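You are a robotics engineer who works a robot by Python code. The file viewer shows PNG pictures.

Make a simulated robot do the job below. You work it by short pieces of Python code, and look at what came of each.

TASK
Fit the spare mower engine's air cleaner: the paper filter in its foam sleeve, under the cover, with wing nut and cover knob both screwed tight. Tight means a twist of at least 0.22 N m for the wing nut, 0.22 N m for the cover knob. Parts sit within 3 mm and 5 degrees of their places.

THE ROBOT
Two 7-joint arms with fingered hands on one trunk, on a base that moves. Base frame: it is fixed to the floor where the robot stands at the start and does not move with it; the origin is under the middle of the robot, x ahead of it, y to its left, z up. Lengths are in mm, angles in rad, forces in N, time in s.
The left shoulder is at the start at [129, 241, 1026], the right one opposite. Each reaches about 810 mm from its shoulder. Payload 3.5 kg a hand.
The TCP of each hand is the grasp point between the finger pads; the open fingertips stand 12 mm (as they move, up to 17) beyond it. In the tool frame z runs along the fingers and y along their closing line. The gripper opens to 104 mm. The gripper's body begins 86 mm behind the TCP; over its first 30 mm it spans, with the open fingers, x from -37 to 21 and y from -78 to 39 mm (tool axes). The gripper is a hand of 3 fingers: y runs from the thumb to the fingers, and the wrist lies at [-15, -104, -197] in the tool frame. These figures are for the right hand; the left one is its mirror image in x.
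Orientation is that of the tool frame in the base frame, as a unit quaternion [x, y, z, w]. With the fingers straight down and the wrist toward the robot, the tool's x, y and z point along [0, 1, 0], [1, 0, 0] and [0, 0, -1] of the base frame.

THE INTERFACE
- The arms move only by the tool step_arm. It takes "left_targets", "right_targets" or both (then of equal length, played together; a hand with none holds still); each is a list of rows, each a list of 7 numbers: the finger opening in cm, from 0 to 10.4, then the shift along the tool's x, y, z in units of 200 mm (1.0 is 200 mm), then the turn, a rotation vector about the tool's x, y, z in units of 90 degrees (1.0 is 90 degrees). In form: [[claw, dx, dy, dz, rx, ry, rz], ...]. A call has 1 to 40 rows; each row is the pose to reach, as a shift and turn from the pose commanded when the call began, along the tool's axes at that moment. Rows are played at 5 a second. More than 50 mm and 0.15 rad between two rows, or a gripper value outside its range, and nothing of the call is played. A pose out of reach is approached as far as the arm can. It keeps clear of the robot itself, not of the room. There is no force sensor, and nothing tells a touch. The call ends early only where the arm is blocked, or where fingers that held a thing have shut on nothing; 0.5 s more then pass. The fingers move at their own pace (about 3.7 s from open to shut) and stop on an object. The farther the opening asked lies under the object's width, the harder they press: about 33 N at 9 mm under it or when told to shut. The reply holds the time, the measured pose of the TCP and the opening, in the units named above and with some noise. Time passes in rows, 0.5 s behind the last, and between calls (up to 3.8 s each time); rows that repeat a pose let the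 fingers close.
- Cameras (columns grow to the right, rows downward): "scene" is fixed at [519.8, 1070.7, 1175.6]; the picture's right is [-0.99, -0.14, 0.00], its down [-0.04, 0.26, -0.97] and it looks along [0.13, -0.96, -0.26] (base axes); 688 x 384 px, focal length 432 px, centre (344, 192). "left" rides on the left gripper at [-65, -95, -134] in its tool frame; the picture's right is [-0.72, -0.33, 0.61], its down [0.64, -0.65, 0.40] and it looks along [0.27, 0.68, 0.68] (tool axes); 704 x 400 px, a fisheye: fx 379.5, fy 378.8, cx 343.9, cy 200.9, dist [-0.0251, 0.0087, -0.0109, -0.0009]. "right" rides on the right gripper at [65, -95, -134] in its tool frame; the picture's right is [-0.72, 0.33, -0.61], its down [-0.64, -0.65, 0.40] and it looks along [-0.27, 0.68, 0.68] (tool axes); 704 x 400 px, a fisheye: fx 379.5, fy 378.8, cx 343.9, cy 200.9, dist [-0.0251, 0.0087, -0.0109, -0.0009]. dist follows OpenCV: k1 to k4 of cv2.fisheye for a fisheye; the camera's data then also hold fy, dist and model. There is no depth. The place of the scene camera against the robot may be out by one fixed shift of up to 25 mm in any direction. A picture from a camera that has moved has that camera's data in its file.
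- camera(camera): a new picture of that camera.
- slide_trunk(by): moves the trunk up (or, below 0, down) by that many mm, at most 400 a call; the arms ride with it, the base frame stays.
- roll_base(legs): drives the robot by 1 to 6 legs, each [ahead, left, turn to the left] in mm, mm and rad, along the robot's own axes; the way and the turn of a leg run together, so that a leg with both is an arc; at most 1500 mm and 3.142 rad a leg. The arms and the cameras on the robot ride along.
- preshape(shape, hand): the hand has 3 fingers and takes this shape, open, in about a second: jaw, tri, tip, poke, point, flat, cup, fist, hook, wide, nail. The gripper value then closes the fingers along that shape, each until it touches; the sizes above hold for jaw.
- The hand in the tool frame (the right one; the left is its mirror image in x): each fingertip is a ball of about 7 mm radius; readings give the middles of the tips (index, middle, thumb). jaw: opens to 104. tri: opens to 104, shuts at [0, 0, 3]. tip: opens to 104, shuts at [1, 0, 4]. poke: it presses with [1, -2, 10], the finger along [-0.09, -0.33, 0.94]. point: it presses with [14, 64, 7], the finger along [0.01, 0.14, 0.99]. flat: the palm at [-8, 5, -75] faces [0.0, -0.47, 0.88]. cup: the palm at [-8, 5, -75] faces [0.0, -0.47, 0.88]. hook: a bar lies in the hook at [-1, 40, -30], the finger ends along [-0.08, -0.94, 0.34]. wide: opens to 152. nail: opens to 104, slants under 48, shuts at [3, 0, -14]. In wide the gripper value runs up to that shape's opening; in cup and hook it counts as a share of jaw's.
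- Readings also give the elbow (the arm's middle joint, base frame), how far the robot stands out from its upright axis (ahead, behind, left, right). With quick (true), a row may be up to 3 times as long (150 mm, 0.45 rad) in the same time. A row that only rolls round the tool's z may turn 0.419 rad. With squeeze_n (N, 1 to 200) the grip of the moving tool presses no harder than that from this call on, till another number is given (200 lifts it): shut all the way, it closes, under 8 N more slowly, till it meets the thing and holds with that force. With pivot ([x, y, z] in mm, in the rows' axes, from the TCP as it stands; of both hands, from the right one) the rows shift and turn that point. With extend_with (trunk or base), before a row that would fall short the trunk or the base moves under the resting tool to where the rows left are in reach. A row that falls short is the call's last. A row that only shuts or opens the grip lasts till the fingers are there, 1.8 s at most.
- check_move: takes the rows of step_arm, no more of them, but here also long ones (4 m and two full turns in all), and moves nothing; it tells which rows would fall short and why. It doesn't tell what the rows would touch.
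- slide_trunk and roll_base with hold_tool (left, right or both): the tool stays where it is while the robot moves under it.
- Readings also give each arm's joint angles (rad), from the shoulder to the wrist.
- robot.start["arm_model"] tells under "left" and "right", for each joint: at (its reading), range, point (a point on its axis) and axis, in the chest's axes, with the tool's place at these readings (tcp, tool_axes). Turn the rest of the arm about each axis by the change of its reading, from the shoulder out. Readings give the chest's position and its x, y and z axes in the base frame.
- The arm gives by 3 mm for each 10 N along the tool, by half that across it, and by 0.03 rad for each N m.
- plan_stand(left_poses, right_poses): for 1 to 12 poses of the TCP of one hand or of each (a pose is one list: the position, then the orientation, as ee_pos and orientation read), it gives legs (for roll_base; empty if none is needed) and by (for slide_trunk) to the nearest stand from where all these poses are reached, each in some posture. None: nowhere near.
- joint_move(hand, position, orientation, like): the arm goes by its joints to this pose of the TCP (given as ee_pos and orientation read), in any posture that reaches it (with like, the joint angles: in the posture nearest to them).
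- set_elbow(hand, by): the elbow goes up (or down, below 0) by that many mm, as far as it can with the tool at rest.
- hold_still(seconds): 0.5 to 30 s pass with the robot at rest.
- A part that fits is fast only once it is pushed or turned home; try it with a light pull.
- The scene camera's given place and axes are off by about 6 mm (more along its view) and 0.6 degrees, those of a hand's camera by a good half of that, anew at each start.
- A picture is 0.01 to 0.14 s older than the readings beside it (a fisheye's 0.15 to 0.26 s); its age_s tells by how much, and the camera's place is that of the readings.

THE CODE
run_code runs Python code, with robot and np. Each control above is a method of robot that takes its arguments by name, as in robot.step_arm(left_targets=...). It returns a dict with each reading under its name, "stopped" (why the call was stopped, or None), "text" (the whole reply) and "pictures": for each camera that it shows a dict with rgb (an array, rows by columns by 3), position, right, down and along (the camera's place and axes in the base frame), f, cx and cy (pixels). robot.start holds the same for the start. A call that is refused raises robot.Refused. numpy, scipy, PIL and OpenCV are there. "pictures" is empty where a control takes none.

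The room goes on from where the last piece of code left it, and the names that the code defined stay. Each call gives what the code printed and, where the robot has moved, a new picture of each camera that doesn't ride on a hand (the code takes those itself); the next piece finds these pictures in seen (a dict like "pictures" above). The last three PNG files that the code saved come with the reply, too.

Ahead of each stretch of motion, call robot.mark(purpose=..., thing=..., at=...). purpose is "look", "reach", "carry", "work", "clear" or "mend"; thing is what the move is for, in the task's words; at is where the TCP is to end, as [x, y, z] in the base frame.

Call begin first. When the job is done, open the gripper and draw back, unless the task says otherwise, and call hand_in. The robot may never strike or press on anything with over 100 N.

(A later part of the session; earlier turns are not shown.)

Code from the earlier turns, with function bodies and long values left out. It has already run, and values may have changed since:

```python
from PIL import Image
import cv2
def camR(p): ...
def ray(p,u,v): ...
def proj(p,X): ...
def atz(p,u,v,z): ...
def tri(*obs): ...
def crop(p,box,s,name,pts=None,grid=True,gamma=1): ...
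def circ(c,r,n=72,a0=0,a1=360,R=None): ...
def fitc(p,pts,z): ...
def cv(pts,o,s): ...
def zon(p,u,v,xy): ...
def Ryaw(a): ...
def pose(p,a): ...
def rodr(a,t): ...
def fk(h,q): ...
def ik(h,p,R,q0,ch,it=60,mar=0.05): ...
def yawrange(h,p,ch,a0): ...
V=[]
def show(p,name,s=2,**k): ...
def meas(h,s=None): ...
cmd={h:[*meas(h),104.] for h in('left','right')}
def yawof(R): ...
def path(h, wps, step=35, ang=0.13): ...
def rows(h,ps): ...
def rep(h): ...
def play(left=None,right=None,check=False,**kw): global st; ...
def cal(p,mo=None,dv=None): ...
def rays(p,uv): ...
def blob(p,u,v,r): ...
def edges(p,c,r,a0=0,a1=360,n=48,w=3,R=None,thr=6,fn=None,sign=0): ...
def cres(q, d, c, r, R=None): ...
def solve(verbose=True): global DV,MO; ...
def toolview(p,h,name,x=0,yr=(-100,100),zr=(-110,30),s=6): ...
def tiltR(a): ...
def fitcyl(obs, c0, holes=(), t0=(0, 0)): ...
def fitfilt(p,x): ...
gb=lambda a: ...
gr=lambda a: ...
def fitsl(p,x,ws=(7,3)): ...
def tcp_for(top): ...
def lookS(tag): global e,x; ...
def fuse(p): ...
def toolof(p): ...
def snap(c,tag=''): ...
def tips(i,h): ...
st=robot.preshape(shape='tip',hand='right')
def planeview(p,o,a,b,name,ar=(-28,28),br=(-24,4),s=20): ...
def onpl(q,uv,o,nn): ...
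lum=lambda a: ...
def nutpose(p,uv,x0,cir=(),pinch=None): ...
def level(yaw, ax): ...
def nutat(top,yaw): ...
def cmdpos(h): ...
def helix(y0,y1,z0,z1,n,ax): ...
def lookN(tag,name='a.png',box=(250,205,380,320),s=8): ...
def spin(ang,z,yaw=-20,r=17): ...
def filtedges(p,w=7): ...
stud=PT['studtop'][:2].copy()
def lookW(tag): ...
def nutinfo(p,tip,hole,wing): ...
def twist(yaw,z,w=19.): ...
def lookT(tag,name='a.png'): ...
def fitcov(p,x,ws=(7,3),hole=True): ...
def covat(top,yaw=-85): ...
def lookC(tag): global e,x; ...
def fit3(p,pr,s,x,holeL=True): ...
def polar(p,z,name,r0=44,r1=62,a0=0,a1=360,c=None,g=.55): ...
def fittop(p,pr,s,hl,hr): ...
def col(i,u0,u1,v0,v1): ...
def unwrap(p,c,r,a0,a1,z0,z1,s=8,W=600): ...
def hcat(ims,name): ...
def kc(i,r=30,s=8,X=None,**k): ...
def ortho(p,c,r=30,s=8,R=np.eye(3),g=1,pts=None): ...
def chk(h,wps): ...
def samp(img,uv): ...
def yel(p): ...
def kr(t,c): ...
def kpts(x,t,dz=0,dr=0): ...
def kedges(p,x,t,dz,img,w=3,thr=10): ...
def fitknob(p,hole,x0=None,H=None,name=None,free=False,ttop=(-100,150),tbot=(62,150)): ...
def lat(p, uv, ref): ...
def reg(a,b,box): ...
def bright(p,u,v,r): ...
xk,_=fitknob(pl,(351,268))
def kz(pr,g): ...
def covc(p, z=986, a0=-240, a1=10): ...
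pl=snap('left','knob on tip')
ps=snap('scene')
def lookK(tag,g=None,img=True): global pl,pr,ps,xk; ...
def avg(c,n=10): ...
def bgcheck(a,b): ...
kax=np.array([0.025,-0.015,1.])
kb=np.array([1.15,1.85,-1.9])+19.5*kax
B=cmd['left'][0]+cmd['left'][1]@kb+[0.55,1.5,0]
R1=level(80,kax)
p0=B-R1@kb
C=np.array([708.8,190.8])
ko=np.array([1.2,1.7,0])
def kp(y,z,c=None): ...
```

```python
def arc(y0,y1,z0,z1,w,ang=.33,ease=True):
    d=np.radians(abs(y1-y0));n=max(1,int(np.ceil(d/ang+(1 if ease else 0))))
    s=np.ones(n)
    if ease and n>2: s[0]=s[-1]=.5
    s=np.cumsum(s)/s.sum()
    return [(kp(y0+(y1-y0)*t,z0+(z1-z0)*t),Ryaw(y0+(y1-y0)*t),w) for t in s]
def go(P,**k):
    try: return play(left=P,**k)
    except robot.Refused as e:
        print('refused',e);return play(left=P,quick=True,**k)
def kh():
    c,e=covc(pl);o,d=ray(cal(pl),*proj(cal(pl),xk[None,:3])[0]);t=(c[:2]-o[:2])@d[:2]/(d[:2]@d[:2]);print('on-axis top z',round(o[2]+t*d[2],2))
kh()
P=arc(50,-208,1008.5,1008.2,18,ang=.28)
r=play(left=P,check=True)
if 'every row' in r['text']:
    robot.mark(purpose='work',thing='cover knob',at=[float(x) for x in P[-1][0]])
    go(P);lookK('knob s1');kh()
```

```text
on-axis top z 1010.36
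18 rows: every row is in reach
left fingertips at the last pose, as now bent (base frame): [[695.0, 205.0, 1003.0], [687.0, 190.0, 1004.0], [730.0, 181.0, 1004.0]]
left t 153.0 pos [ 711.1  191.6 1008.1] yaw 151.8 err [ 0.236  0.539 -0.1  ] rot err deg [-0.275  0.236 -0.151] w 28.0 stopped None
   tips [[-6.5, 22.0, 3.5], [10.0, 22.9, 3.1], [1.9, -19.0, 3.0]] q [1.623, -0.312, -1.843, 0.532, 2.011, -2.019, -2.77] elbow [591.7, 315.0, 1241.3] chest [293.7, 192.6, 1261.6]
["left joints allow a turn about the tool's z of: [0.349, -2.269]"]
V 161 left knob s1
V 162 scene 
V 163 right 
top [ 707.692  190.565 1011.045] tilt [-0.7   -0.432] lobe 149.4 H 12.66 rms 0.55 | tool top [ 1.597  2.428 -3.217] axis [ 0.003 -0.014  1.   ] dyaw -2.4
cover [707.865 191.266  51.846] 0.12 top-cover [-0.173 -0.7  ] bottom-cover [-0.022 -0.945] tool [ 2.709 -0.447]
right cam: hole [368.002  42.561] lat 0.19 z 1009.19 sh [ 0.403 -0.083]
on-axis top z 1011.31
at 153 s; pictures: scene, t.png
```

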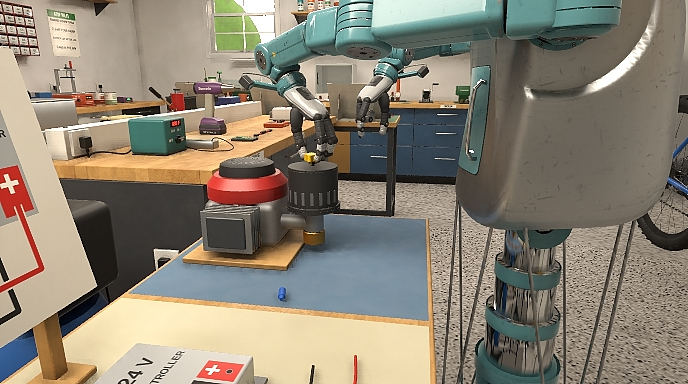

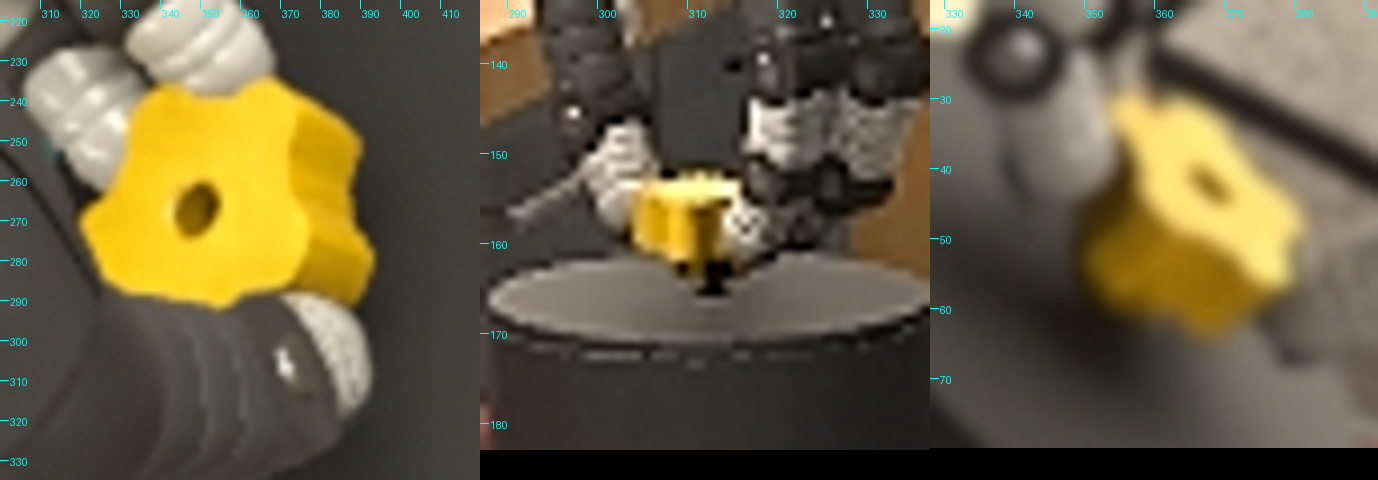

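```python
def back(y0,y1,z0,z1):
    return [(kp(y0,z0),Ryaw(y0),46)]+arc(y0,y1,z0,z1,46,ang=.38)+[(kp(y1,z1),Ryaw(y1),18)]
P=back(-208,80,1008.2,1008.3)
robot.mark(purpose='work',thing='cover knob',at=[float(x) for x in P[-1][0]])
r=play(left=P,check=True)
if 'every row' in r['text']:
    go(P);lookK('knob g2');kh()
```

```text
17 rows: every row is in reach
left fingertips at the last pose, as now bent (base frame): [[720.0, 209.0, 1003.0], [704.0, 212.0, 1004.0], [705.0, 169.0, 1004.0]]
left t 158.9 pos [ 711.   188.3 1008.6] yaw 80.0 err [ 1.313 -0.617  0.3  ] rot err deg [0.02  0.228 0.016] w 27.5 stopped None
   tips [[-5.5, 19.2, 3.0], [11.1, 22.2, 3.8], [-0.4, -20.4, 3.5]] q [1.639, -0.171, -1.744, 1.239, 1.388, -2.016, 2.77] elbow [605.3, 351.0, 1249.8] chest [294.2, 192.4, 1261.9]
["left joints allow a turn about the tool's z of: [2.443, -0.349]"]
V 164 left knob g2
V 165 scene 
V 166 right 
top [ 708.538  189.379 1011.727] tilt [-1.054 -0.046] lobe 76.6 H 12.66 rms 0.6 | tool top [ 2.634  0.476 -3.252] axis [-0.006 -0.021  1.   ] dyaw -3.4
cover [708.613 190.706  52.07 ] 0.11 top-cover [-0.075 -1.327] bottom-cover [-0.059 -1.695] tool [ 2.431 -2.241]
right cam: hole [367.825  42.455] lat 0.01 z 1009.45 sh [-0.079 -0.15 ]
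on-axis top z 1010.4
at 159 s; pictures: scene, t.png
```

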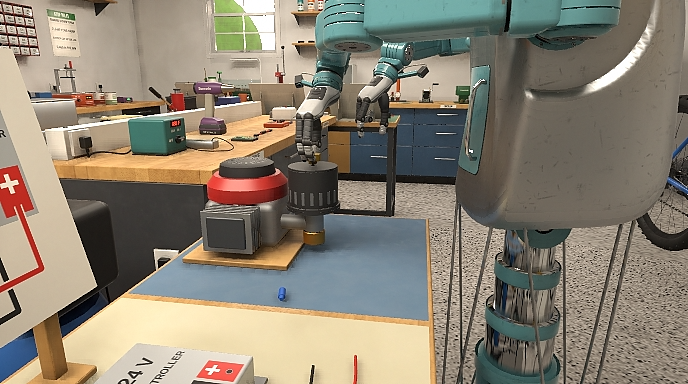

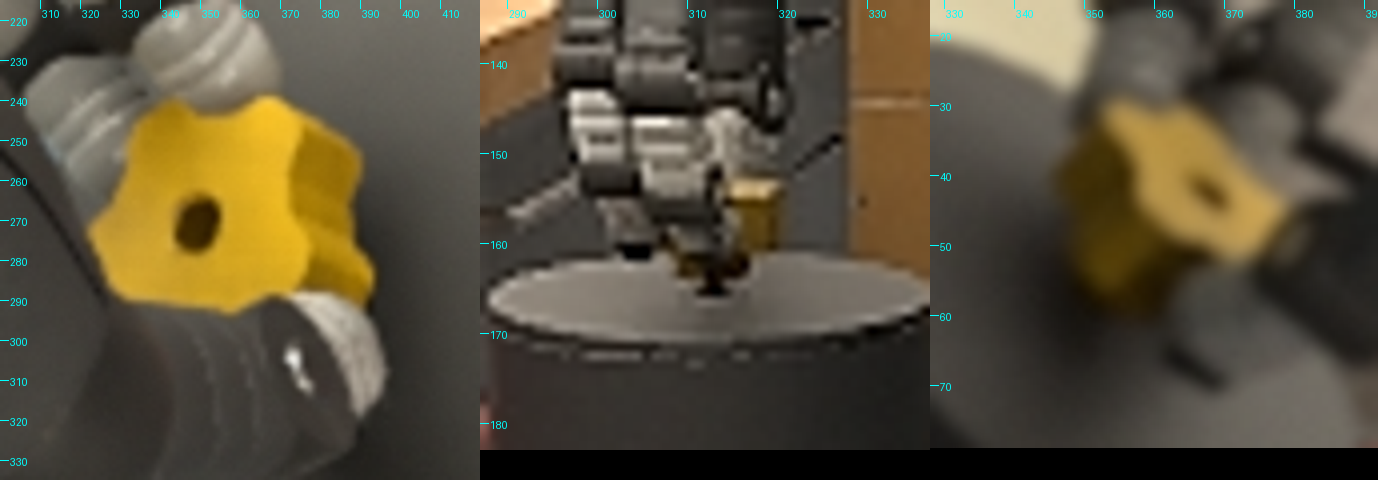

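```python
P=arc(80,-208,1008.0,1007.0,18,ang=.3)
robot.mark(purpose='work',thing='cover knob',at=[float(x) for x in P[-1][0]])
go(P);lookK('knob s2');kh()
```

```text
left t 163.1 pos [ 710.9  192.4 1006.6] yaw 151.7 err [ 0.036  1.339 -0.4  ] rot err deg [-0.157  0.039 -0.308] w 28.6 stopped None
   tips [[-5.7, 21.0, 4.0], [11.1, 22.2, 3.8], [1.7, -18.9, 3.0]] q [1.609, -0.297, -1.785, 0.562, 1.955, -2.028, -2.747] elbow [592.1, 320.8, 1241.7] chest [294.2, 192.8, 1261.7]
["left joints allow a turn about the tool's z of: [0.349, -2.269]"]
V 167 left knob s2
V 168 scene 
V 169 right 
top [ 709.049  190.154 1010.978] tilt [-0.614 -1.092] lobe 147.9 H 12.66 rms 0.59 | tool top [ 2.583  1.189 -3.819] axis [ 0.001 -0.023  1.   ] dyaw -3.9
cover [708.584 191.146  51.842] 0.15 top-cover [ 0.465 -0.992] bottom-cover [ 0.846 -1.206] tool [2.73  0.725]
right cam: hole [367.38  42.89] lat 0.28 z 1008.49 sh [ 0.33  -0.138]
on-axis top z 1010.58
at 163 s; pictures: scene, t.png
```

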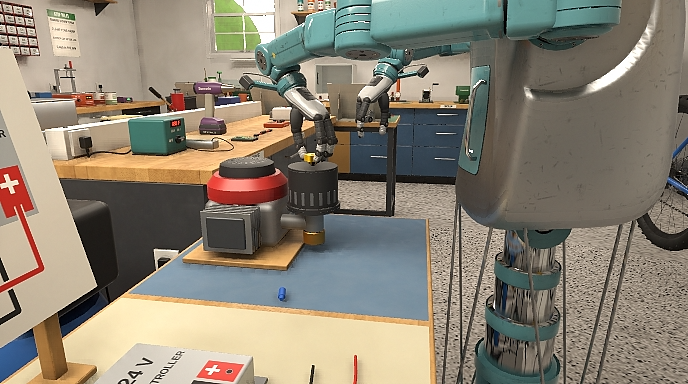

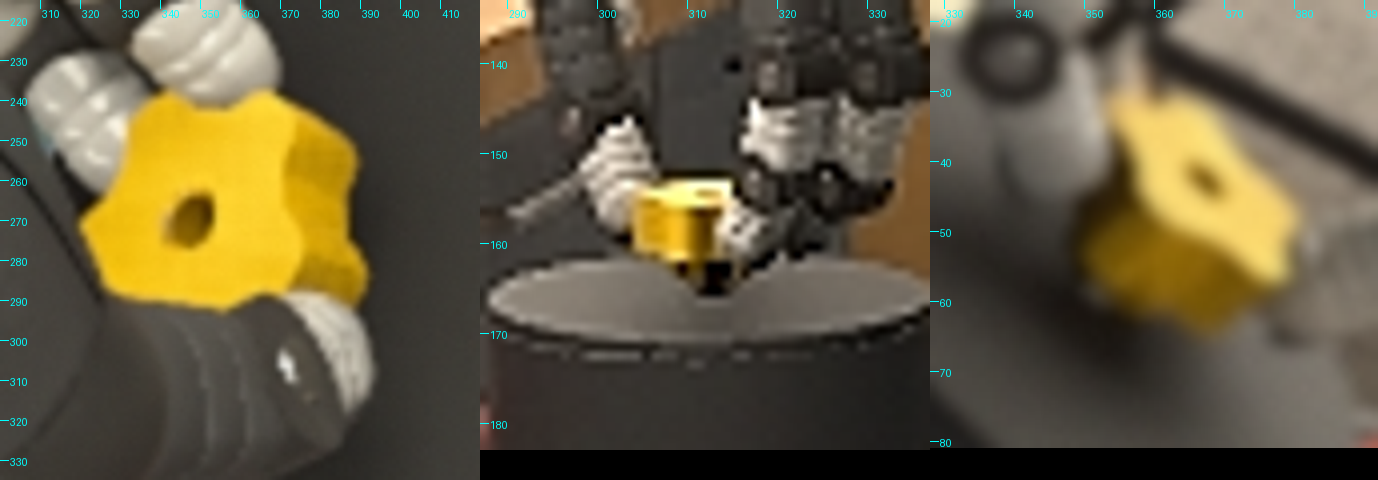

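```python
C=np.array([708.2,190.7])
P=back(-208,79,1007,1007.0)+arc(79,-208,1007.0,1006.2,18,ang=.3)
robot.mark(purpose='work',thing='cover knob',at=[float(x) for x in P[-1][0]])
r=play(left=P,check=True)
if 'every row' in r['text']:
    go(P);lookK('knob s3');kh()
```

```text
35 rows: every row is in reach
left fingertips at the last pose, as now bent (base frame): [[695.0, 205.0, 1001.0], [686.0, 191.0, 1001.0], [727.0, 180.0, 1003.0]]
left t 172.6 pos [ 709.9  190.4 1005. ] yaw 151.6 err [-0.364 -0.561 -1.2  ] rot err deg [ 0.216  0.531 -0.407] w 28.6 stopped None
   tips [[-5.7, 21.0, 4.0], [11.1, 22.2, 3.8], [0.9, -19.4, 2.5]] q [1.607, -0.321, -1.822, 0.517, 1.977, -2.032, -2.773] elbow [589.9, 312.1, 1237.8] chest [293.8, 192.6, 1261.5]
["left joints allow a turn about the tool's z of: [0.349, -2.269]"]
V 170 left knob s3
V 171 scene 
V 172 right 
top [ 708.459  189.596 1009.919] tilt [ 0.157 -0.495] lobe 148.4 H 12.66 rms 0.66 | tool top [ 1.473  1.05  -4.761] axis [-0.008 -0.016  1.   ] dyaw -3.2
cover [707.85  190.813  51.866] 0.14 top-cover [ 0.608 -1.216] bottom-cover [ 0.781 -1.162] tool [ 2.192 -0.404]
right cam: hole [366.901  44.001] lat 0.03 z 1007.6 sh [0.263 0.217]
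on-axis top z 1009.37
at 173 s; pictures: scene, t.png
```

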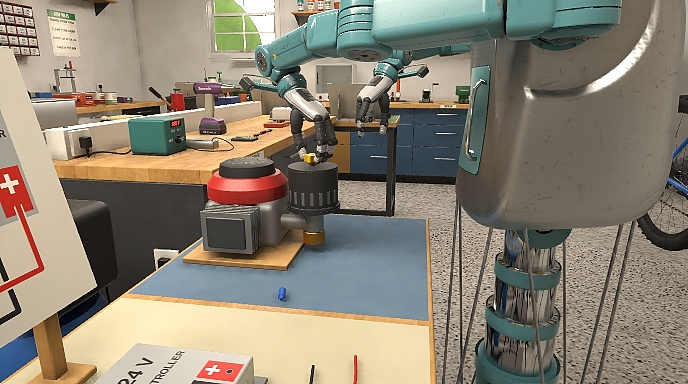

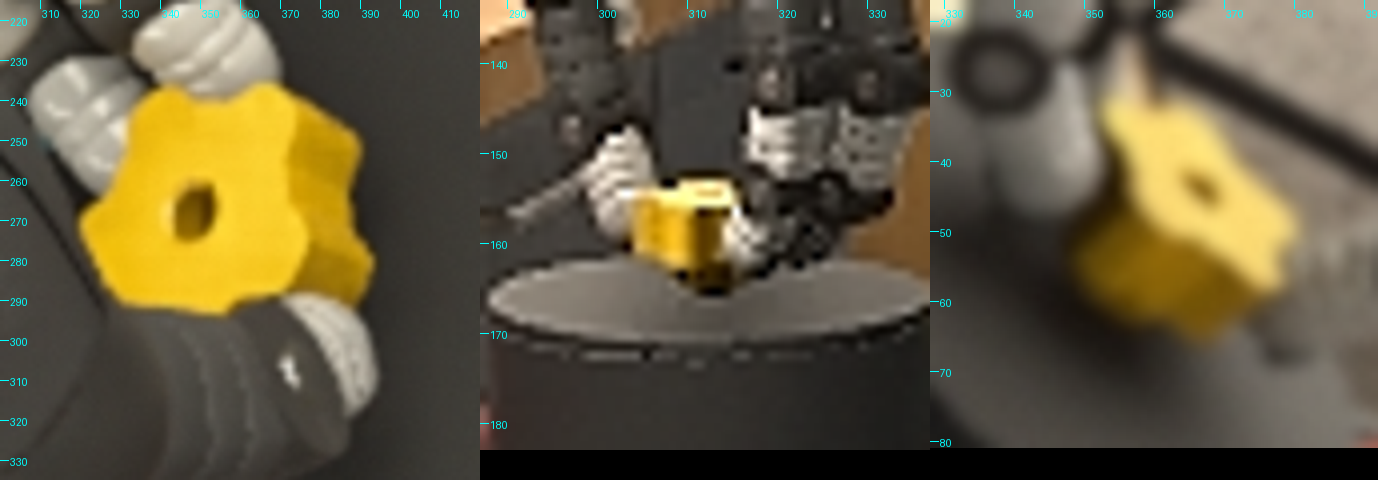

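```python
P=back(-208,79,1006.2,1006.4)+arc(79,-208,1006.4,1005.4,18,ang=.3)
robot.mark(purpose='work',thing='cover knob',at=[float(x) for x in P[-1][0]])
r=play(left=P,check=True)
if 'every row' in r['text']:
    go(P);lookK('knob s4');kh()
    ims=[]
    for i in (162,168,171,len(V)-2):
        crop(V[i],(300,148,326,172),14,'u.png',gamma=.6);ims.append(Image.open('u.png').copy())
    hcat(ims,'u.png')
```

```text
35 rows: every row is in reach
left fingertips at the last pose, as now bent (base frame): [[695.0, 205.0, 1000.0], [686.0, 191.0, 1000.0], [728.0, 180.0, 1002.0]]
left t 182.1 pos [ 710.2  191.3 1005.1] yaw 151.8 err [-0.064  0.339 -0.3  ] rot err deg [ 0.059 -0.098 -0.249] w 28.2 stopped None
   tips [[-5.7, 21.0, 4.0], [11.1, 22.2, 3.8], [0.1, -20.5, 1.8]] q [1.602, -0.305, -1.791, 0.546, 1.951, -2.026, -2.751] elbow [589.1, 312.4, 1237.1] chest [293.6, 192.8, 1261.4]
["left joints allow a turn about the tool's z of: [0.349, -2.269]"]
V 173 left knob s4
V 174 scene 
V 175 right 
top [ 709.062  189.671 1009.85 ] tilt [-1.274  0.103] lobe 149.3 H 12.66 rms 0.68 | tool top [ 1.431  0.862 -5.036] axis [ 0.021 -0.01   1.   ] dyaw -2.6
cover [708.406 190.431  51.999] 0.12 top-cover [ 0.656 -0.759] bottom-cover [ 0.62  -1.204] tool [2.084 0.104]
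right cam: hole [366.602  44.155] lat 0.19 z 1006.89 sh [0.57  0.028]
on-axis top z 1009.2
at 182 s; pictures: scene, t.png, u.png
```

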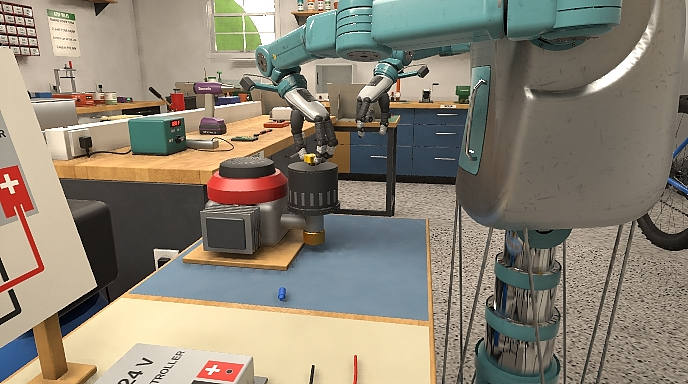

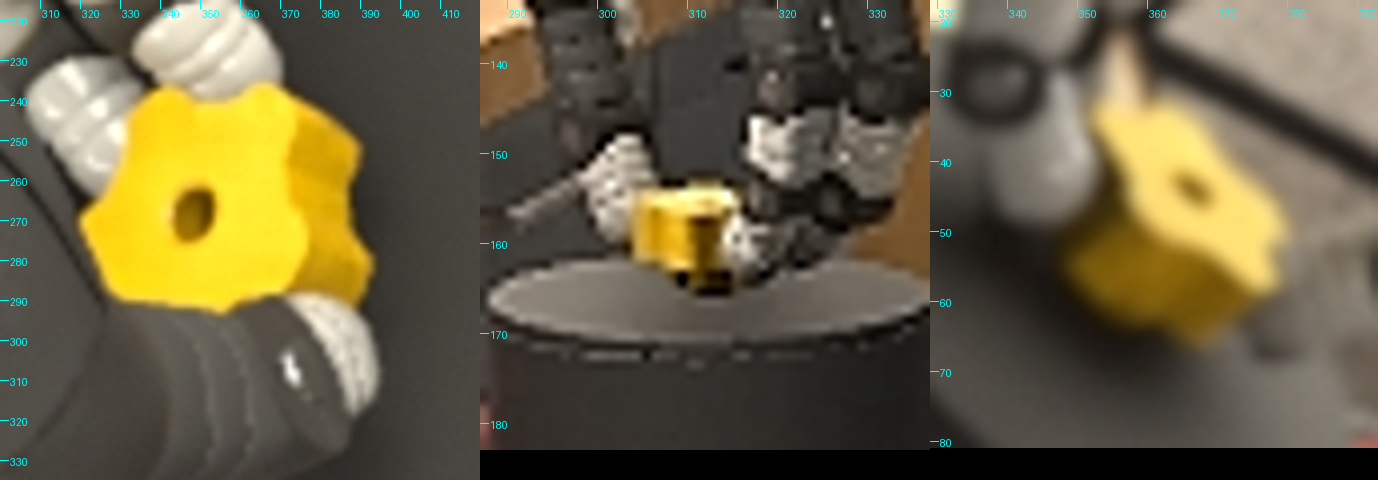

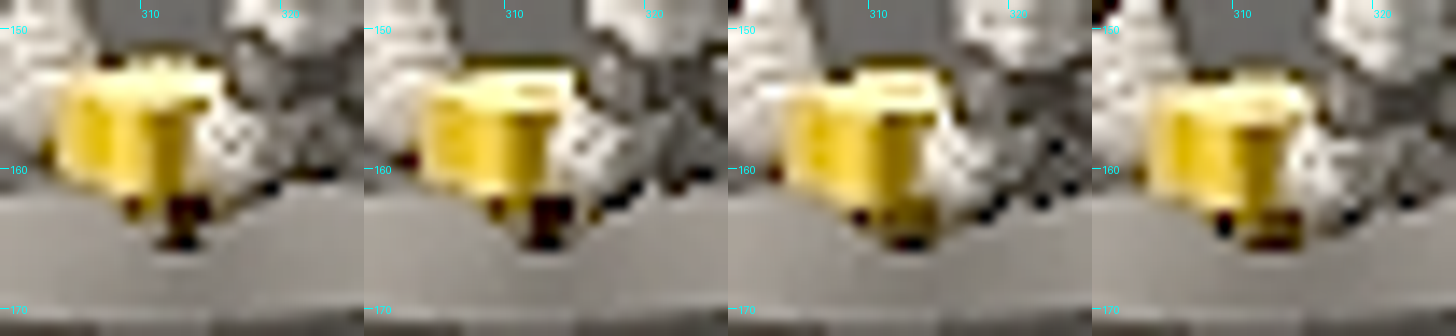

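```python
def yerr(): return (yawof(meas('left')[1])-yawof(cmd['left'][1])+180)%360-180
def dyaw():
    p=snap('left','tw');x,_=fitknob(p,(349,268));return (np.degrees(x[5])-yawof(toolof(p)[1])+36)%72-36
P=back(-208,79,1005.4,1006.3)+arc(79,-110,1006.3,1005.8,18,ang=.3)
robot.mark(purpose='work',thing='cover knob',at=[float(x) for x in kp(-208,1005.5)])
go(P);e,d=yerr(),dyaw();print(e,d)
if e<.25 and d<2 and st['stopped'] is None:
    go(arc(-110,-208,1005.8,1005.5,18,ang=.3))
lookK('knob s5');kh()
```

```text
left t 190.5 pos [ 707.7  190.7 1005.1] yaw -109.9 err [ 0.046 -2.008 -0.7  ] rot err deg [-0.358 -0.053  0.077] w 25.4 stopped None
   tips [[-5.7, 21.0, 4.0], [11.3, 21.4, 4.3], [-1.3, -19.3, 3.2]] q [1.571, 0.375, -1.641, 1.454, 2.044, -1.054, -1.011] elbow [603.9, 514.9, 1232.3] chest [292.1, 193.3, 1262.4]
["left joints allow a turn about the tool's z of: [2.094, -0.698]"]
V 176 left tw
top [ 706.979  190.663 1008.472] tilt [ 1.028 -0.173] lobe -110.1 H 12.66 rms 0.4 | tool top [ 0.296  0.14  -4.024] axis [-0.004 -0.024  1.   ] dyaw -0.2
0.07648748247106596 -0.17193179639146194
left t 192.5 pos [ 710.1  190.8 1003.8] yaw 152.3 err [-0.164 -0.161 -1.7  ] rot err deg [-0.118  0.196  0.262] w 29.1 stopped None
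   tips [[-7.8, 21.3, 3.7], [11.9, 22.0, 4.2], [0.8, -20.2, 1.7]] q [1.609, -0.305, -1.829, 0.543, 1.993, -2.011, -2.758] elbow [593.2, 314.3, 1240.3] chest [292.5, 193.5, 1262.9]
["left joints allow a turn about the tool's z of: [0.349, -2.269]"]
V 177 left knob s5
V 178 scene 
V 179 right 
top [ 708.306  189.977 1007.504] tilt [-0.595 -0.62 ] lobe 148.0 H 12.66 rms 0.59 | tool top [ 1.688  1.646 -3.791] axis [-0.001 -0.013  1.   ] dyaw -4.1
cover [708.746 190.794  51.732] 0.1 top-cover [-0.441 -0.817] bottom-cover [-0.224 -1.025] tool [ 1.798 -0.111]
right cam: hole [365.036  45.286] lat 0.16 z 1005.87 sh [-0.333  0.482]
on-axis top z 1008.1
at 192 s; pictures: scene, t.png
```

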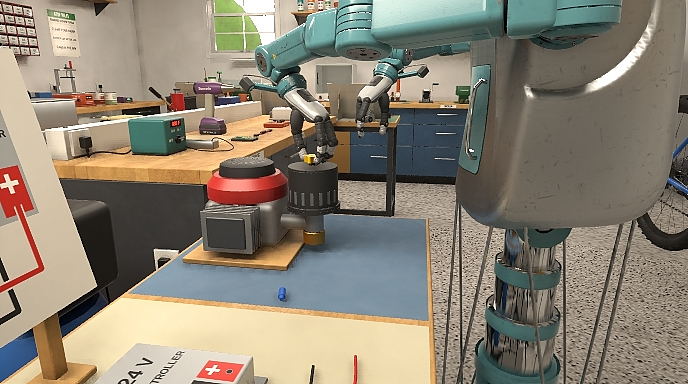

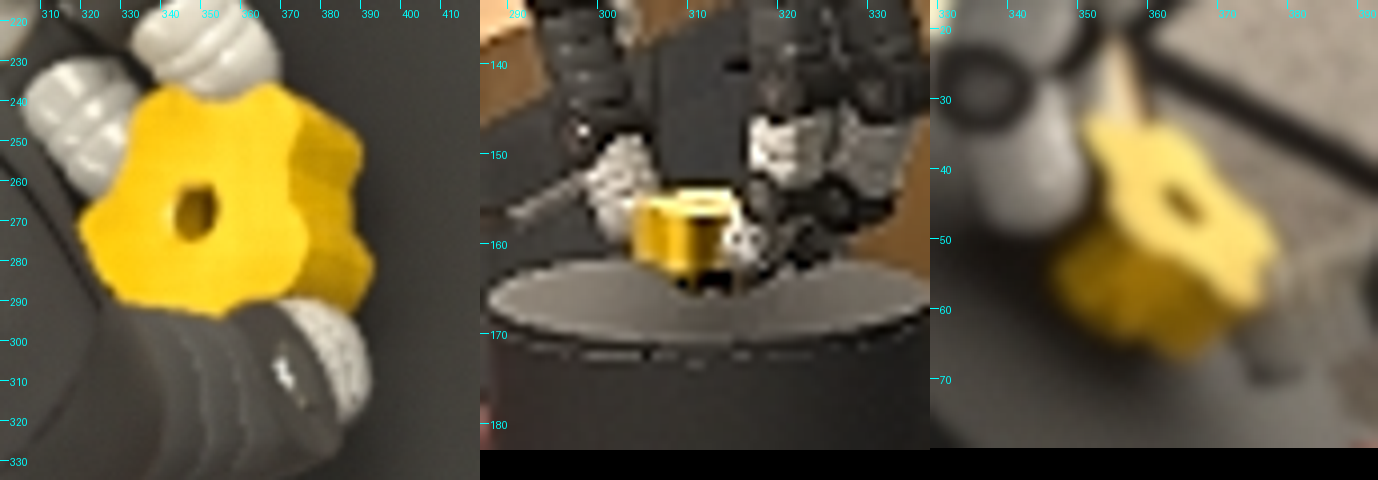

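```python
robot.mark(purpose='work',thing='cover knob',at=[float(x) for x in kp(-100,1005.4)])
y=15
go(back(-208,79,1005.5,1005.5)+arc(79,y,1005.5,1005.4,18,ang=.3),squeeze_n=20)
e,d=yerr(),dyaw();print(y,e,d)
while e<.35 and d<3 and st['stopped'] is None and y>-150:
    go(arc(y,y-55,1005.4,1005.3,18,ang=.3));y-=55;e,d=yerr(),dyaw();print(y,e,d)
lookK('knob s6');kh()
```

```text
left t 199.9 pos [ 707.3  186.7 1003.6] yaw 15.0 err [ 0.431 -2.401 -1.8  ] rot err deg [ 0.14   0.182 -0.046] w 27.5 stopped None
   tips [[-5.6, 19.9, 4.2], [10.5, 20.8, 4.4], [-0.9, -20.3, 1.9]] q [1.686, 0.14, -1.796, 1.861, 0.951, -1.634, 2.025] elbow [616.3, 447.1, 1265.6] chest [292.8, 192.2, 1261.9]
["left joints allow a turn about the tool's z of: [1.396, -1.745]"]
V 180 left tw
top [ 706.558  188.812 1008.36 ] tilt [-0.396  0.945] lobe 12.2 H 12.66 rms 0.41 | tool top [ 1.317 -0.228 -4.159] axis [-0.006 -0.017  1.   ] dyaw -2.6
15 -0.04612228387128425 -2.6292842501864726
left t 201.3 pos [ 706.1  188.9 1003.4] yaw -39.9 err [-0.026 -1.973 -1.9  ] rot err deg [0.215 0.353 0.055] w 27.0 stopped None
   tips [[-5.6, 19.9, 4.2], [11.8, 19.9, 2.9], [-2.0, -20.9, 2.0]] q [1.747, 0.433, -1.869, 1.976, 0.956, -0.927, 1.108] elbow [596.0, 532.3, 1274.6] chest [292.8, 191.1, 1262.0]
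["left joints allow a turn about the tool's z of: [3.316, -2.443]"]
V 181 left tw
top [ 706.309  190.404 1007.488] tilt [-0.697  0.417] lobe -40.6 H 12.66 rms 0.32 | tool top [ 1.321  0.019 -3.681] axis [-0.012  0.008  1.   ] dyaw -0.8
-40 0.054335714197577545 -0.8309998483650958
left t 202.8 pos [ 706.7  192.  1002.8] yaw -95.4 err [-0.453 -0.498 -2.5  ] rot err deg [ 0.02   0.458 -0.387] w 26.8 stopped None
   tips [[-5.6, 19.9, 4.2], [10.7, 20.0, 4.2], [-1.2, -20.2, 2.1]] q [1.634, 0.433, -1.747, 1.592, 1.953, -0.846, -0.688] elbow [599.2, 532.6, 1251.1] chest [292.4, 192.5, 1265.6]
["left joints allow a turn about the tool's z of: [2.269, -0.349]"]
V 182 left tw
top [ 707.742  191.865 1006.842] tilt [ 1.128 -0.361] lobe -96.2 H 12.66 rms 0.54 | tool top [ 1.054  0.304 -4.05 ] axis [ 0.012 -0.02   1.   ] dyaw -0.9
-95 -0.3871360262060648 -0.8720020004133318
left t 204.2 pos [ 707.9  193.8 1002.9] yaw -150.0 err [-1.172  1.211 -2.4  ] rot err deg [-0.084  0.313 -0.001] w 27.7 stopped None
   tips [[-5.9, 21.0, 3.9], [11.4, 20.8, 4.6], [0.6, -19.1, 1.5]] q [1.55, 0.096, -1.599, 0.998, 2.143, -1.587, -1.737] elbow [616.2, 433.2, 1230.1] chest [292.9, 192.9, 1261.7]
["left joints allow a turn about the tool's z of: [1.396, -1.396]"]
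V 183 left tw
top [ 709.195  192.544 1007.212] tilt [ 0.761 -0.784] lobe -153.9 H 12.66 rms 0.49 | tool top [ 1.785  0.88  -4.378] axis [-0.001 -0.023  1.   ] dyaw -3.8
-150 -0.0012263769492051324 -3.7981274983058313
V 184 left knob s6
V 185 scene 
V 186 right 
top [ 709.068  192.308 1006.907] tilt [ 0.495 -0.599] lobe -153.8 H 12.66 rms 0.51 | tool top [ 1.927  1.107 -4.072] axis [ 0.002 -0.018  1.   ] dyaw -3.8
cover [709.079 193.651  51.559] 0.09 top-cover [-0.011 -1.344] bottom-cover [ 0.198 -1.171] tool [-0.037  0.884]
right cam: hole [366.441  40.681] lat 2.76 z 1009.95 sh [0.265 0.407]
on-axis top z 1008.27
at 204 s; pictures: scene, t.png
```

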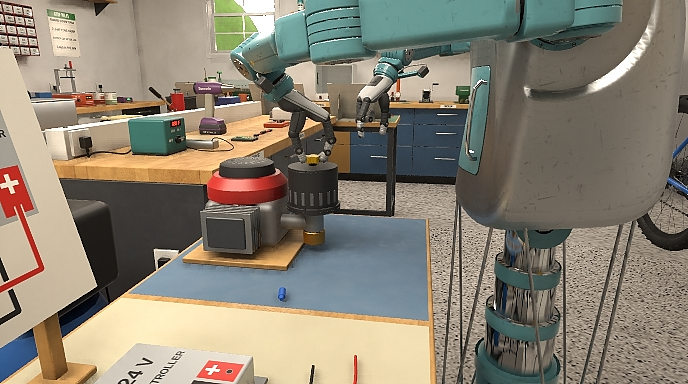

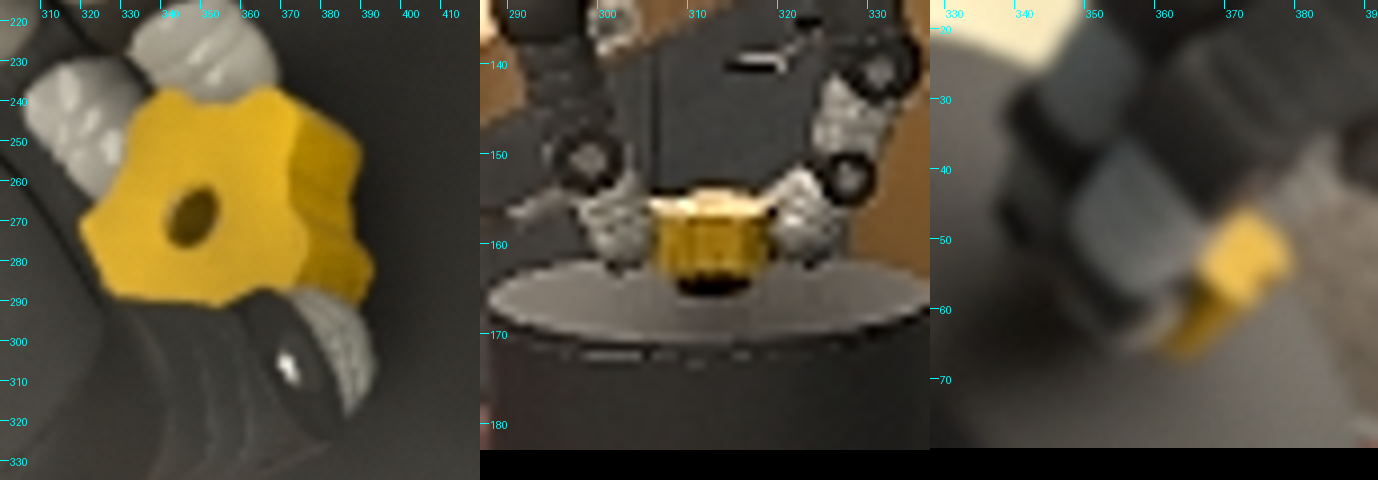

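```python
robot.mark(purpose='work',thing='cover knob',at=[float(x) for x in kp(-208,1004.6)])
go(arc(-150,-208,1005.0,1004.6,18,ang=.3));print(yerr())
lookK('knob s6');kh()
ims=[]
for i in (174,178,185,len(V)-2):
    crop(V[i],(300,148,326,172),14,'u.png',gamma=.6,pts=proj(cal(V[i]),np.array([[stud[0]+9*np.cos(t),stud[1]+9*np.sin(t),986] for t in np.arange(0,3.3,.4)])));ims.append(Image.open('u.png').copy())
hcat(ims,'u.png')
hcat([unwrap(V[125],stud,52.1,20,180,895,1015,W=500),unwrap(ps,stud,52.1,20,180,895,1015,W=500)],'v.png')
```

```text
left t 205.8 pos [ 711.   192.4 1003.5] yaw 152.2 err [ 0.736  1.439 -1.1  ] rot err deg [0.236 0.275 0.163] w 28.2 stopped None
   tips [[-6.6, 20.6, 3.3], [11.0, 21.6, 4.6], [0.2, -19.5, 1.3]] q [1.602, -0.316, -1.806, 0.522, 1.962, -2.028, -2.763] elbow [590.7, 314.1, 1237.8] chest [293.1, 193.0, 1261.6]
["left joints allow a turn about the tool's z of: [0.349, -2.269]"]
0.16370470979370566
V 187 left knob s6
V 188 scene 
V 189 right 
top [ 709.555  190.742 1008.353] tilt [-0.616 -0.551] lobe 147.5 H 12.66 rms 0.64 | tool top [ 2.348  1.077 -4.732] axis [ 0.008 -0.018  1.   ] dyaw -4.7
cover [708.745 191.609  51.892] 0.14 top-cover [ 0.81  -0.866] bottom-cover [ 1.002 -1.082] tool [2.849 0.73 ]
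right cam: hole [365.053  45.31 ] lat 0.19 z 1005.28 sh [0.102 0.146]
on-axis top z 1007.56
at 206 s; pictures: scene, t.png, u.png, v.png
```

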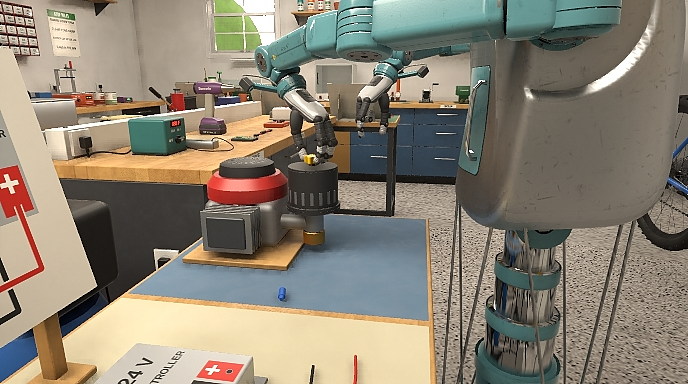

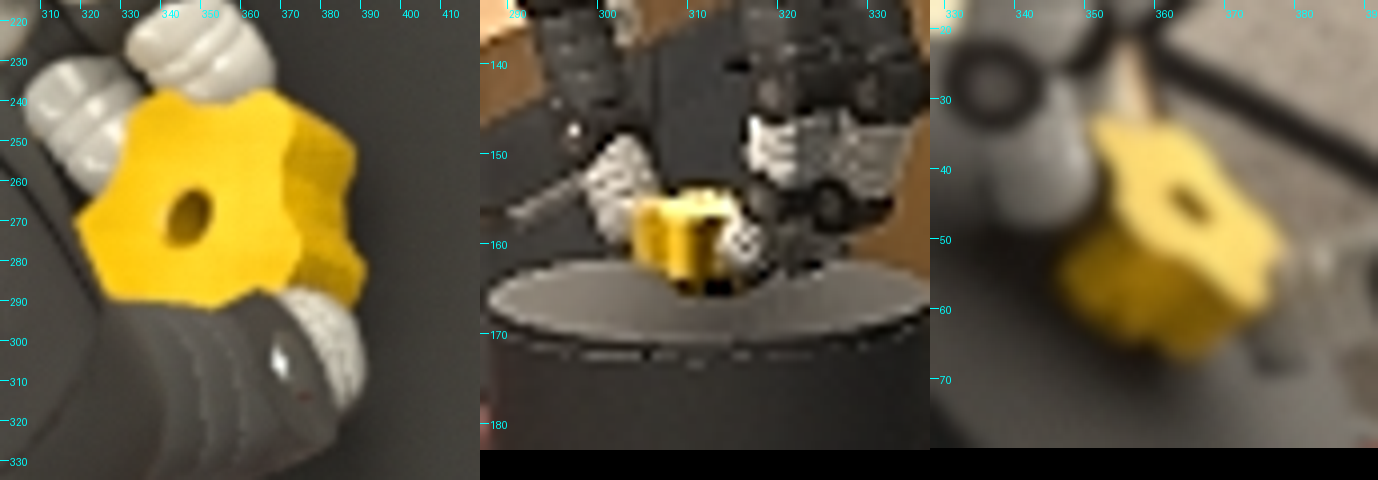

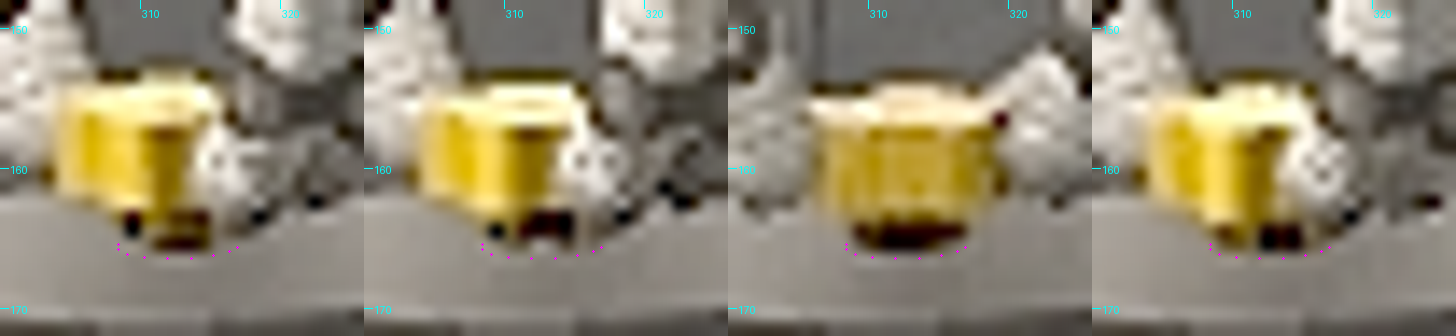

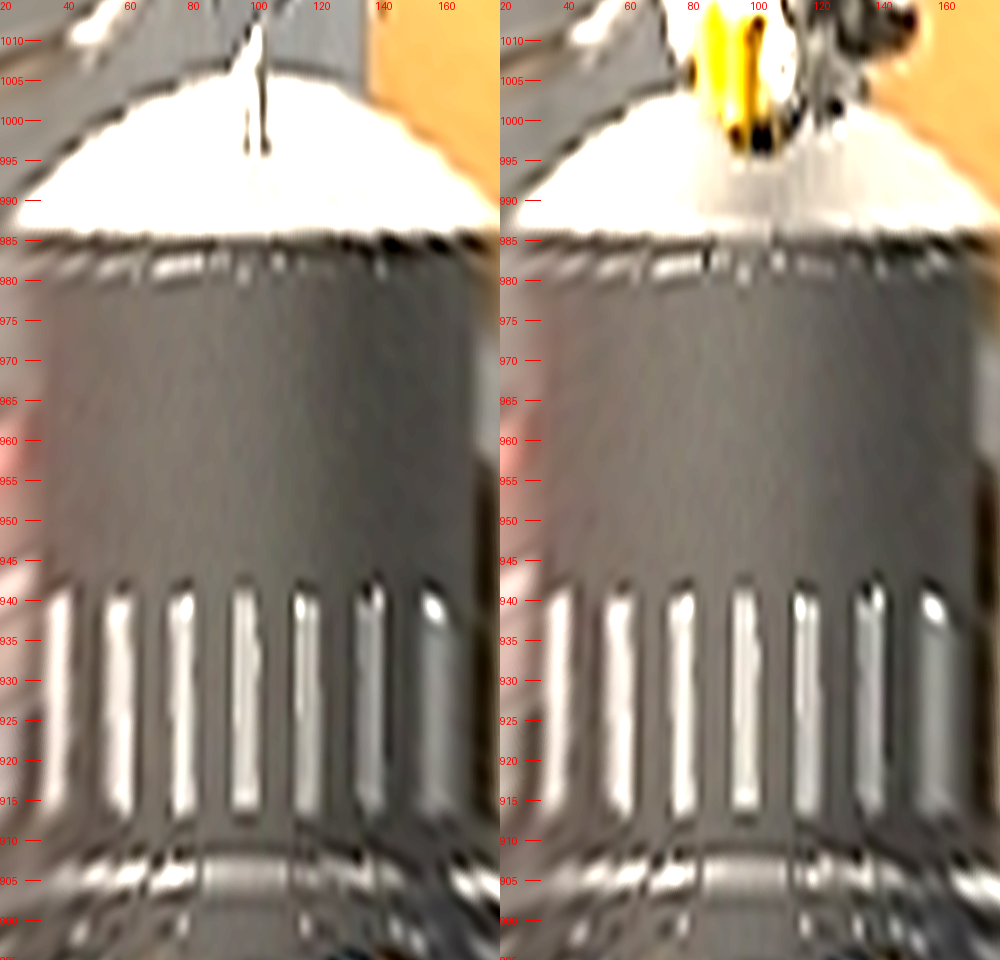

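```python
robot.mark(purpose='work',thing='cover knob',at=[float(x) for x in kp(-100,1004.5)])
y=8
go(back(-208,78,1004.6,1004.8)+arc(78,y,1004.8,1004.6,18,ang=.3))
e,d=yerr(),dyaw();print(y,e,d)
z=1004.6
while e<.4 and d<2.5 and st['stopped'] is None and y>-200:
    go(arc(y,y-72,z,z-.2,18,ang=.32));y-=72;z-=.2;e,d=yerr(),dyaw();print(y,e,d)
lookK('knob s7');kh()
```

```text
left t 213.0 pos [ 707.2  188.6 1003.8] yaw 7.3 err [ 0.516 -0.675 -0.8  ] rot err deg [ 0.162  0.011 -0.706] w 25.8 stopped None
   tips [[-6.2, 19.9, 3.5], [11.3, 20.2, 3.4], [-2.1, -20.6, 2.5]] q [1.74, 0.176, -1.845, 1.915, 0.942, -1.522, 1.955] elbow [613.3, 460.2, 1275.7] chest [293.1, 190.5, 1260.6]
["left joints allow a turn about the tool's z of: [1.222, -1.571]"]
V 190 left tw
top [ 705.95   188.994 1007.195] tilt [-0.413  0.948] lobe 7.1 H 12.66 rms 0.39 | tool top [ 0.984 -0.343 -3.547] axis [-0.006 -0.017  1.   ] dyaw -0.2
8 -0.705887271087704 -0.18357705629425425
left t 214.3 pos [ 705.   189.8 1003.1] yaw -64.3 err [-1.376 -1.902 -1.3  ] rot err deg [ 0.249 -0.06  -0.346] w 25.9 stopped None
   tips [[-6.2, 19.9, 3.5], [11.3, 20.2, 3.4], [-1.1, -19.5, 3.4]] q [1.838, 0.445, -1.991, 1.864, 1.36, -0.586, 0.428] elbow [596.1, 538.9, 1299.5] chest [293.6, 192.0, 1263.4]
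["left joints allow a turn about the tool's z of: [0.0, -2.793]"]
V 191 left tw
top [ 706.473  190.456 1006.345] tilt [0.12  0.557] lobe -64.2 H 12.66 rms 0.38 | tool top [ 1.775  0.272 -2.912] axis [-0.01  -0.006  1.   ] dyaw -0.0
-64 -0.3454721205663418 -0.0033701558759844374
left t 215.8 pos [ 710.5  191.8 1003.9] yaw -135.6 err [ 1.911 -0.944 -0.3  ] rot err deg [-0.211  0.09   0.355] w 25.3 stopped None
   tips [[-6.7, 22.1, 3.6], [11.9, 18.4, 2.6], [-0.8, -19.2, 1.3]] q [1.546, 0.199, -1.592, 1.152, 2.138, -1.405, -1.494] elbow [613.1, 467.8, 1224.9] chest [293.0, 192.0, 1262.1]
["left joints allow a turn about the tool's z of: [1.571, -4.189]"]
V 192 left tw
top [704.071 185.533 991.62 ] tilt [-20.644  28.231] lobe -140.5 H 12.66 rms 3.18 | tool top [-0.317  9.118 11.523] axis [-0.082  0.566  0.82 ] dyaw -4.8
-136 0.3547549256159357 -4.844011250184366
left t 217.3 pos [ 705.5  182.6 1004.8] yaw 151.7 err [-4.764 -8.361  0.8  ] rot err deg [-0.57   0.726 -0.308] w 20.5 stopped None
   tips [[-4.3, 22.4, 5.1], [11.1, 12.5, 1.7], [5.8, -14.4, 1.2]] q [1.621, -0.333, -1.871, 0.522, 2.046, -2.007, -2.77] elbow [588.6, 309.7, 1241.9] chest [291.0, 190.1, 1262.4]
["left joints allow a turn about the tool's z of: [0.349, -2.269]"]
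V 193 left tw
top [ 713.666  175.594 1016.917] tilt [13.014  4.228] lobe 145.4 H 12.66 rms 2.27 | tool top [  1.978 -10.459 -11.962] axis [-0.176  0.164  0.971] dyaw -6.3
-208 -0.3109311042124432 -6.2870813627502855
V 194 left knob s7
V 195 scene 
V 196 right 
top [ 699.162  186.05  1009.863] tilt [9.216 5.572] lobe 135.2 H 12.66 rms 1.36 | tool top [-0.429  7.217 -4.805] axis [-0.108  0.154  0.982] dyaw -16.4
cover [709.282 195.194  51.966] 0.1 top-cover [-10.12   -9.144] bottom-cover [-12.053  -5.946] tool [ -4.035 -12.989]
right cam: hole [364.343  44.351] lat 0.62 z 1004.33 sh [ 0.362 -1.106]
on-axis top z 1021.13
at 217 s; pictures: scene, t.png
```

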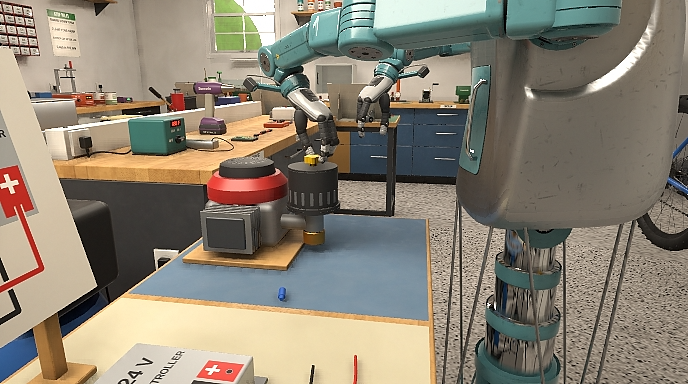

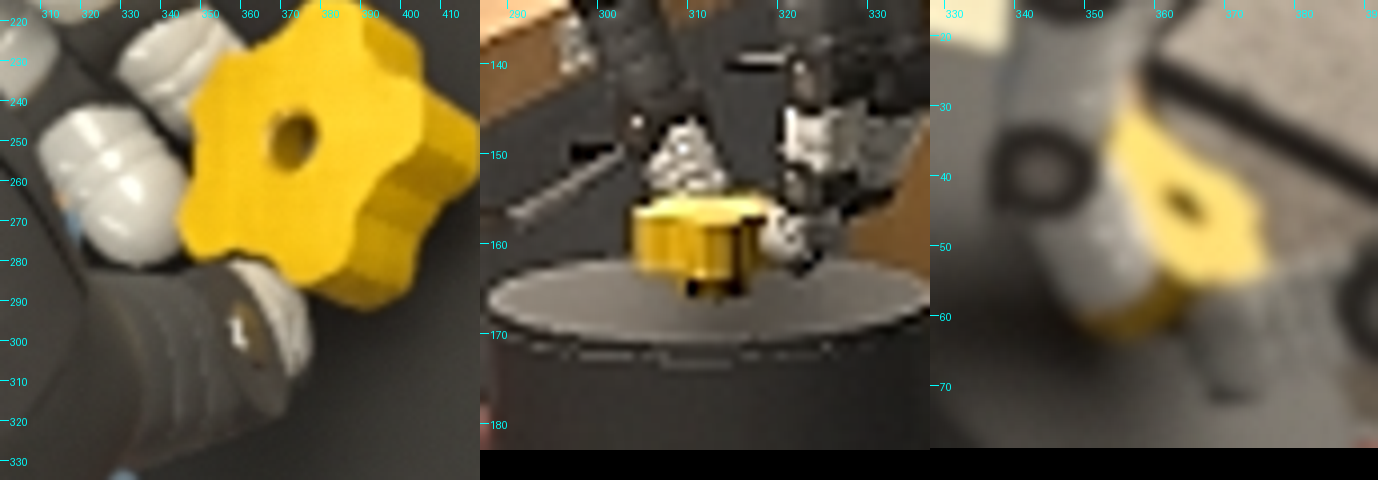

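```python
ims=[]
for i in (191,192,194):
    p=V[i];c,e=covc(p);print(i,c,toolof(p)[0],V[i]['st']['chest position'],V[i]['st']['robot x, y, heading'])
    T=tips(i,'left')[:,:2]-c[:2]
    ims.append(ortho(p,[*c[:2],1006.5],r=30,s=8,pts=[t+7*np.array([np.cos(a),np.sin(a)]) for t in T for a in np.arange(0,6.3,.3)]))
hcat(ims,'a.png')
for b in ((205,160,285,265),(286,172,340,245),(0,0,200,120)): print(b,reg(V[125],ps,b),reg(V[188],ps,b))
hcat([unwrap(V[125],stud,52.1,20,180,895,1015,W=500),unwrap(ps,stud,52.1,20,180,895,1015,W=500)],'v.png')
crop(V[192],(290,200,430,340),6,'b.png')
```

```text
191 [706.09 191.41  51.81] [ 704.76   189.932 1003.431] [293.6, 192.0, 1263.4] [265.5, 190.1, 0.003]
192 [707.591 194.264  51.625] [ 710.824  191.701 1003.125] [293.0, 192.0, 1262.1] [265.6, 190.1, 0.003]
194 [709.282 195.194  51.966] [ 705.246  182.205 1005.01 ] [291.0, 190.1, 1262.4] [265.5, 190.1, 0.003]
(205, 160, 285, 265) (array([ 0.028, -0.013]), 0.9986917402163369) (array([ 0.012, -0.02 ]), 0.9991677456435537)
(286, 172, 340, 245) (array([-0.014,  0.04 ]), 0.9904583932298949) (array([-0.055,  0.019]), 0.9973602008366009)
(0, 0, 200, 120) (array([-0.014, -0.028]), 0.999192083296319) (array([-0.013, -0.028]), 0.9992048788677776)
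at 217 s; pictures: a.png, v.png, b.png
```

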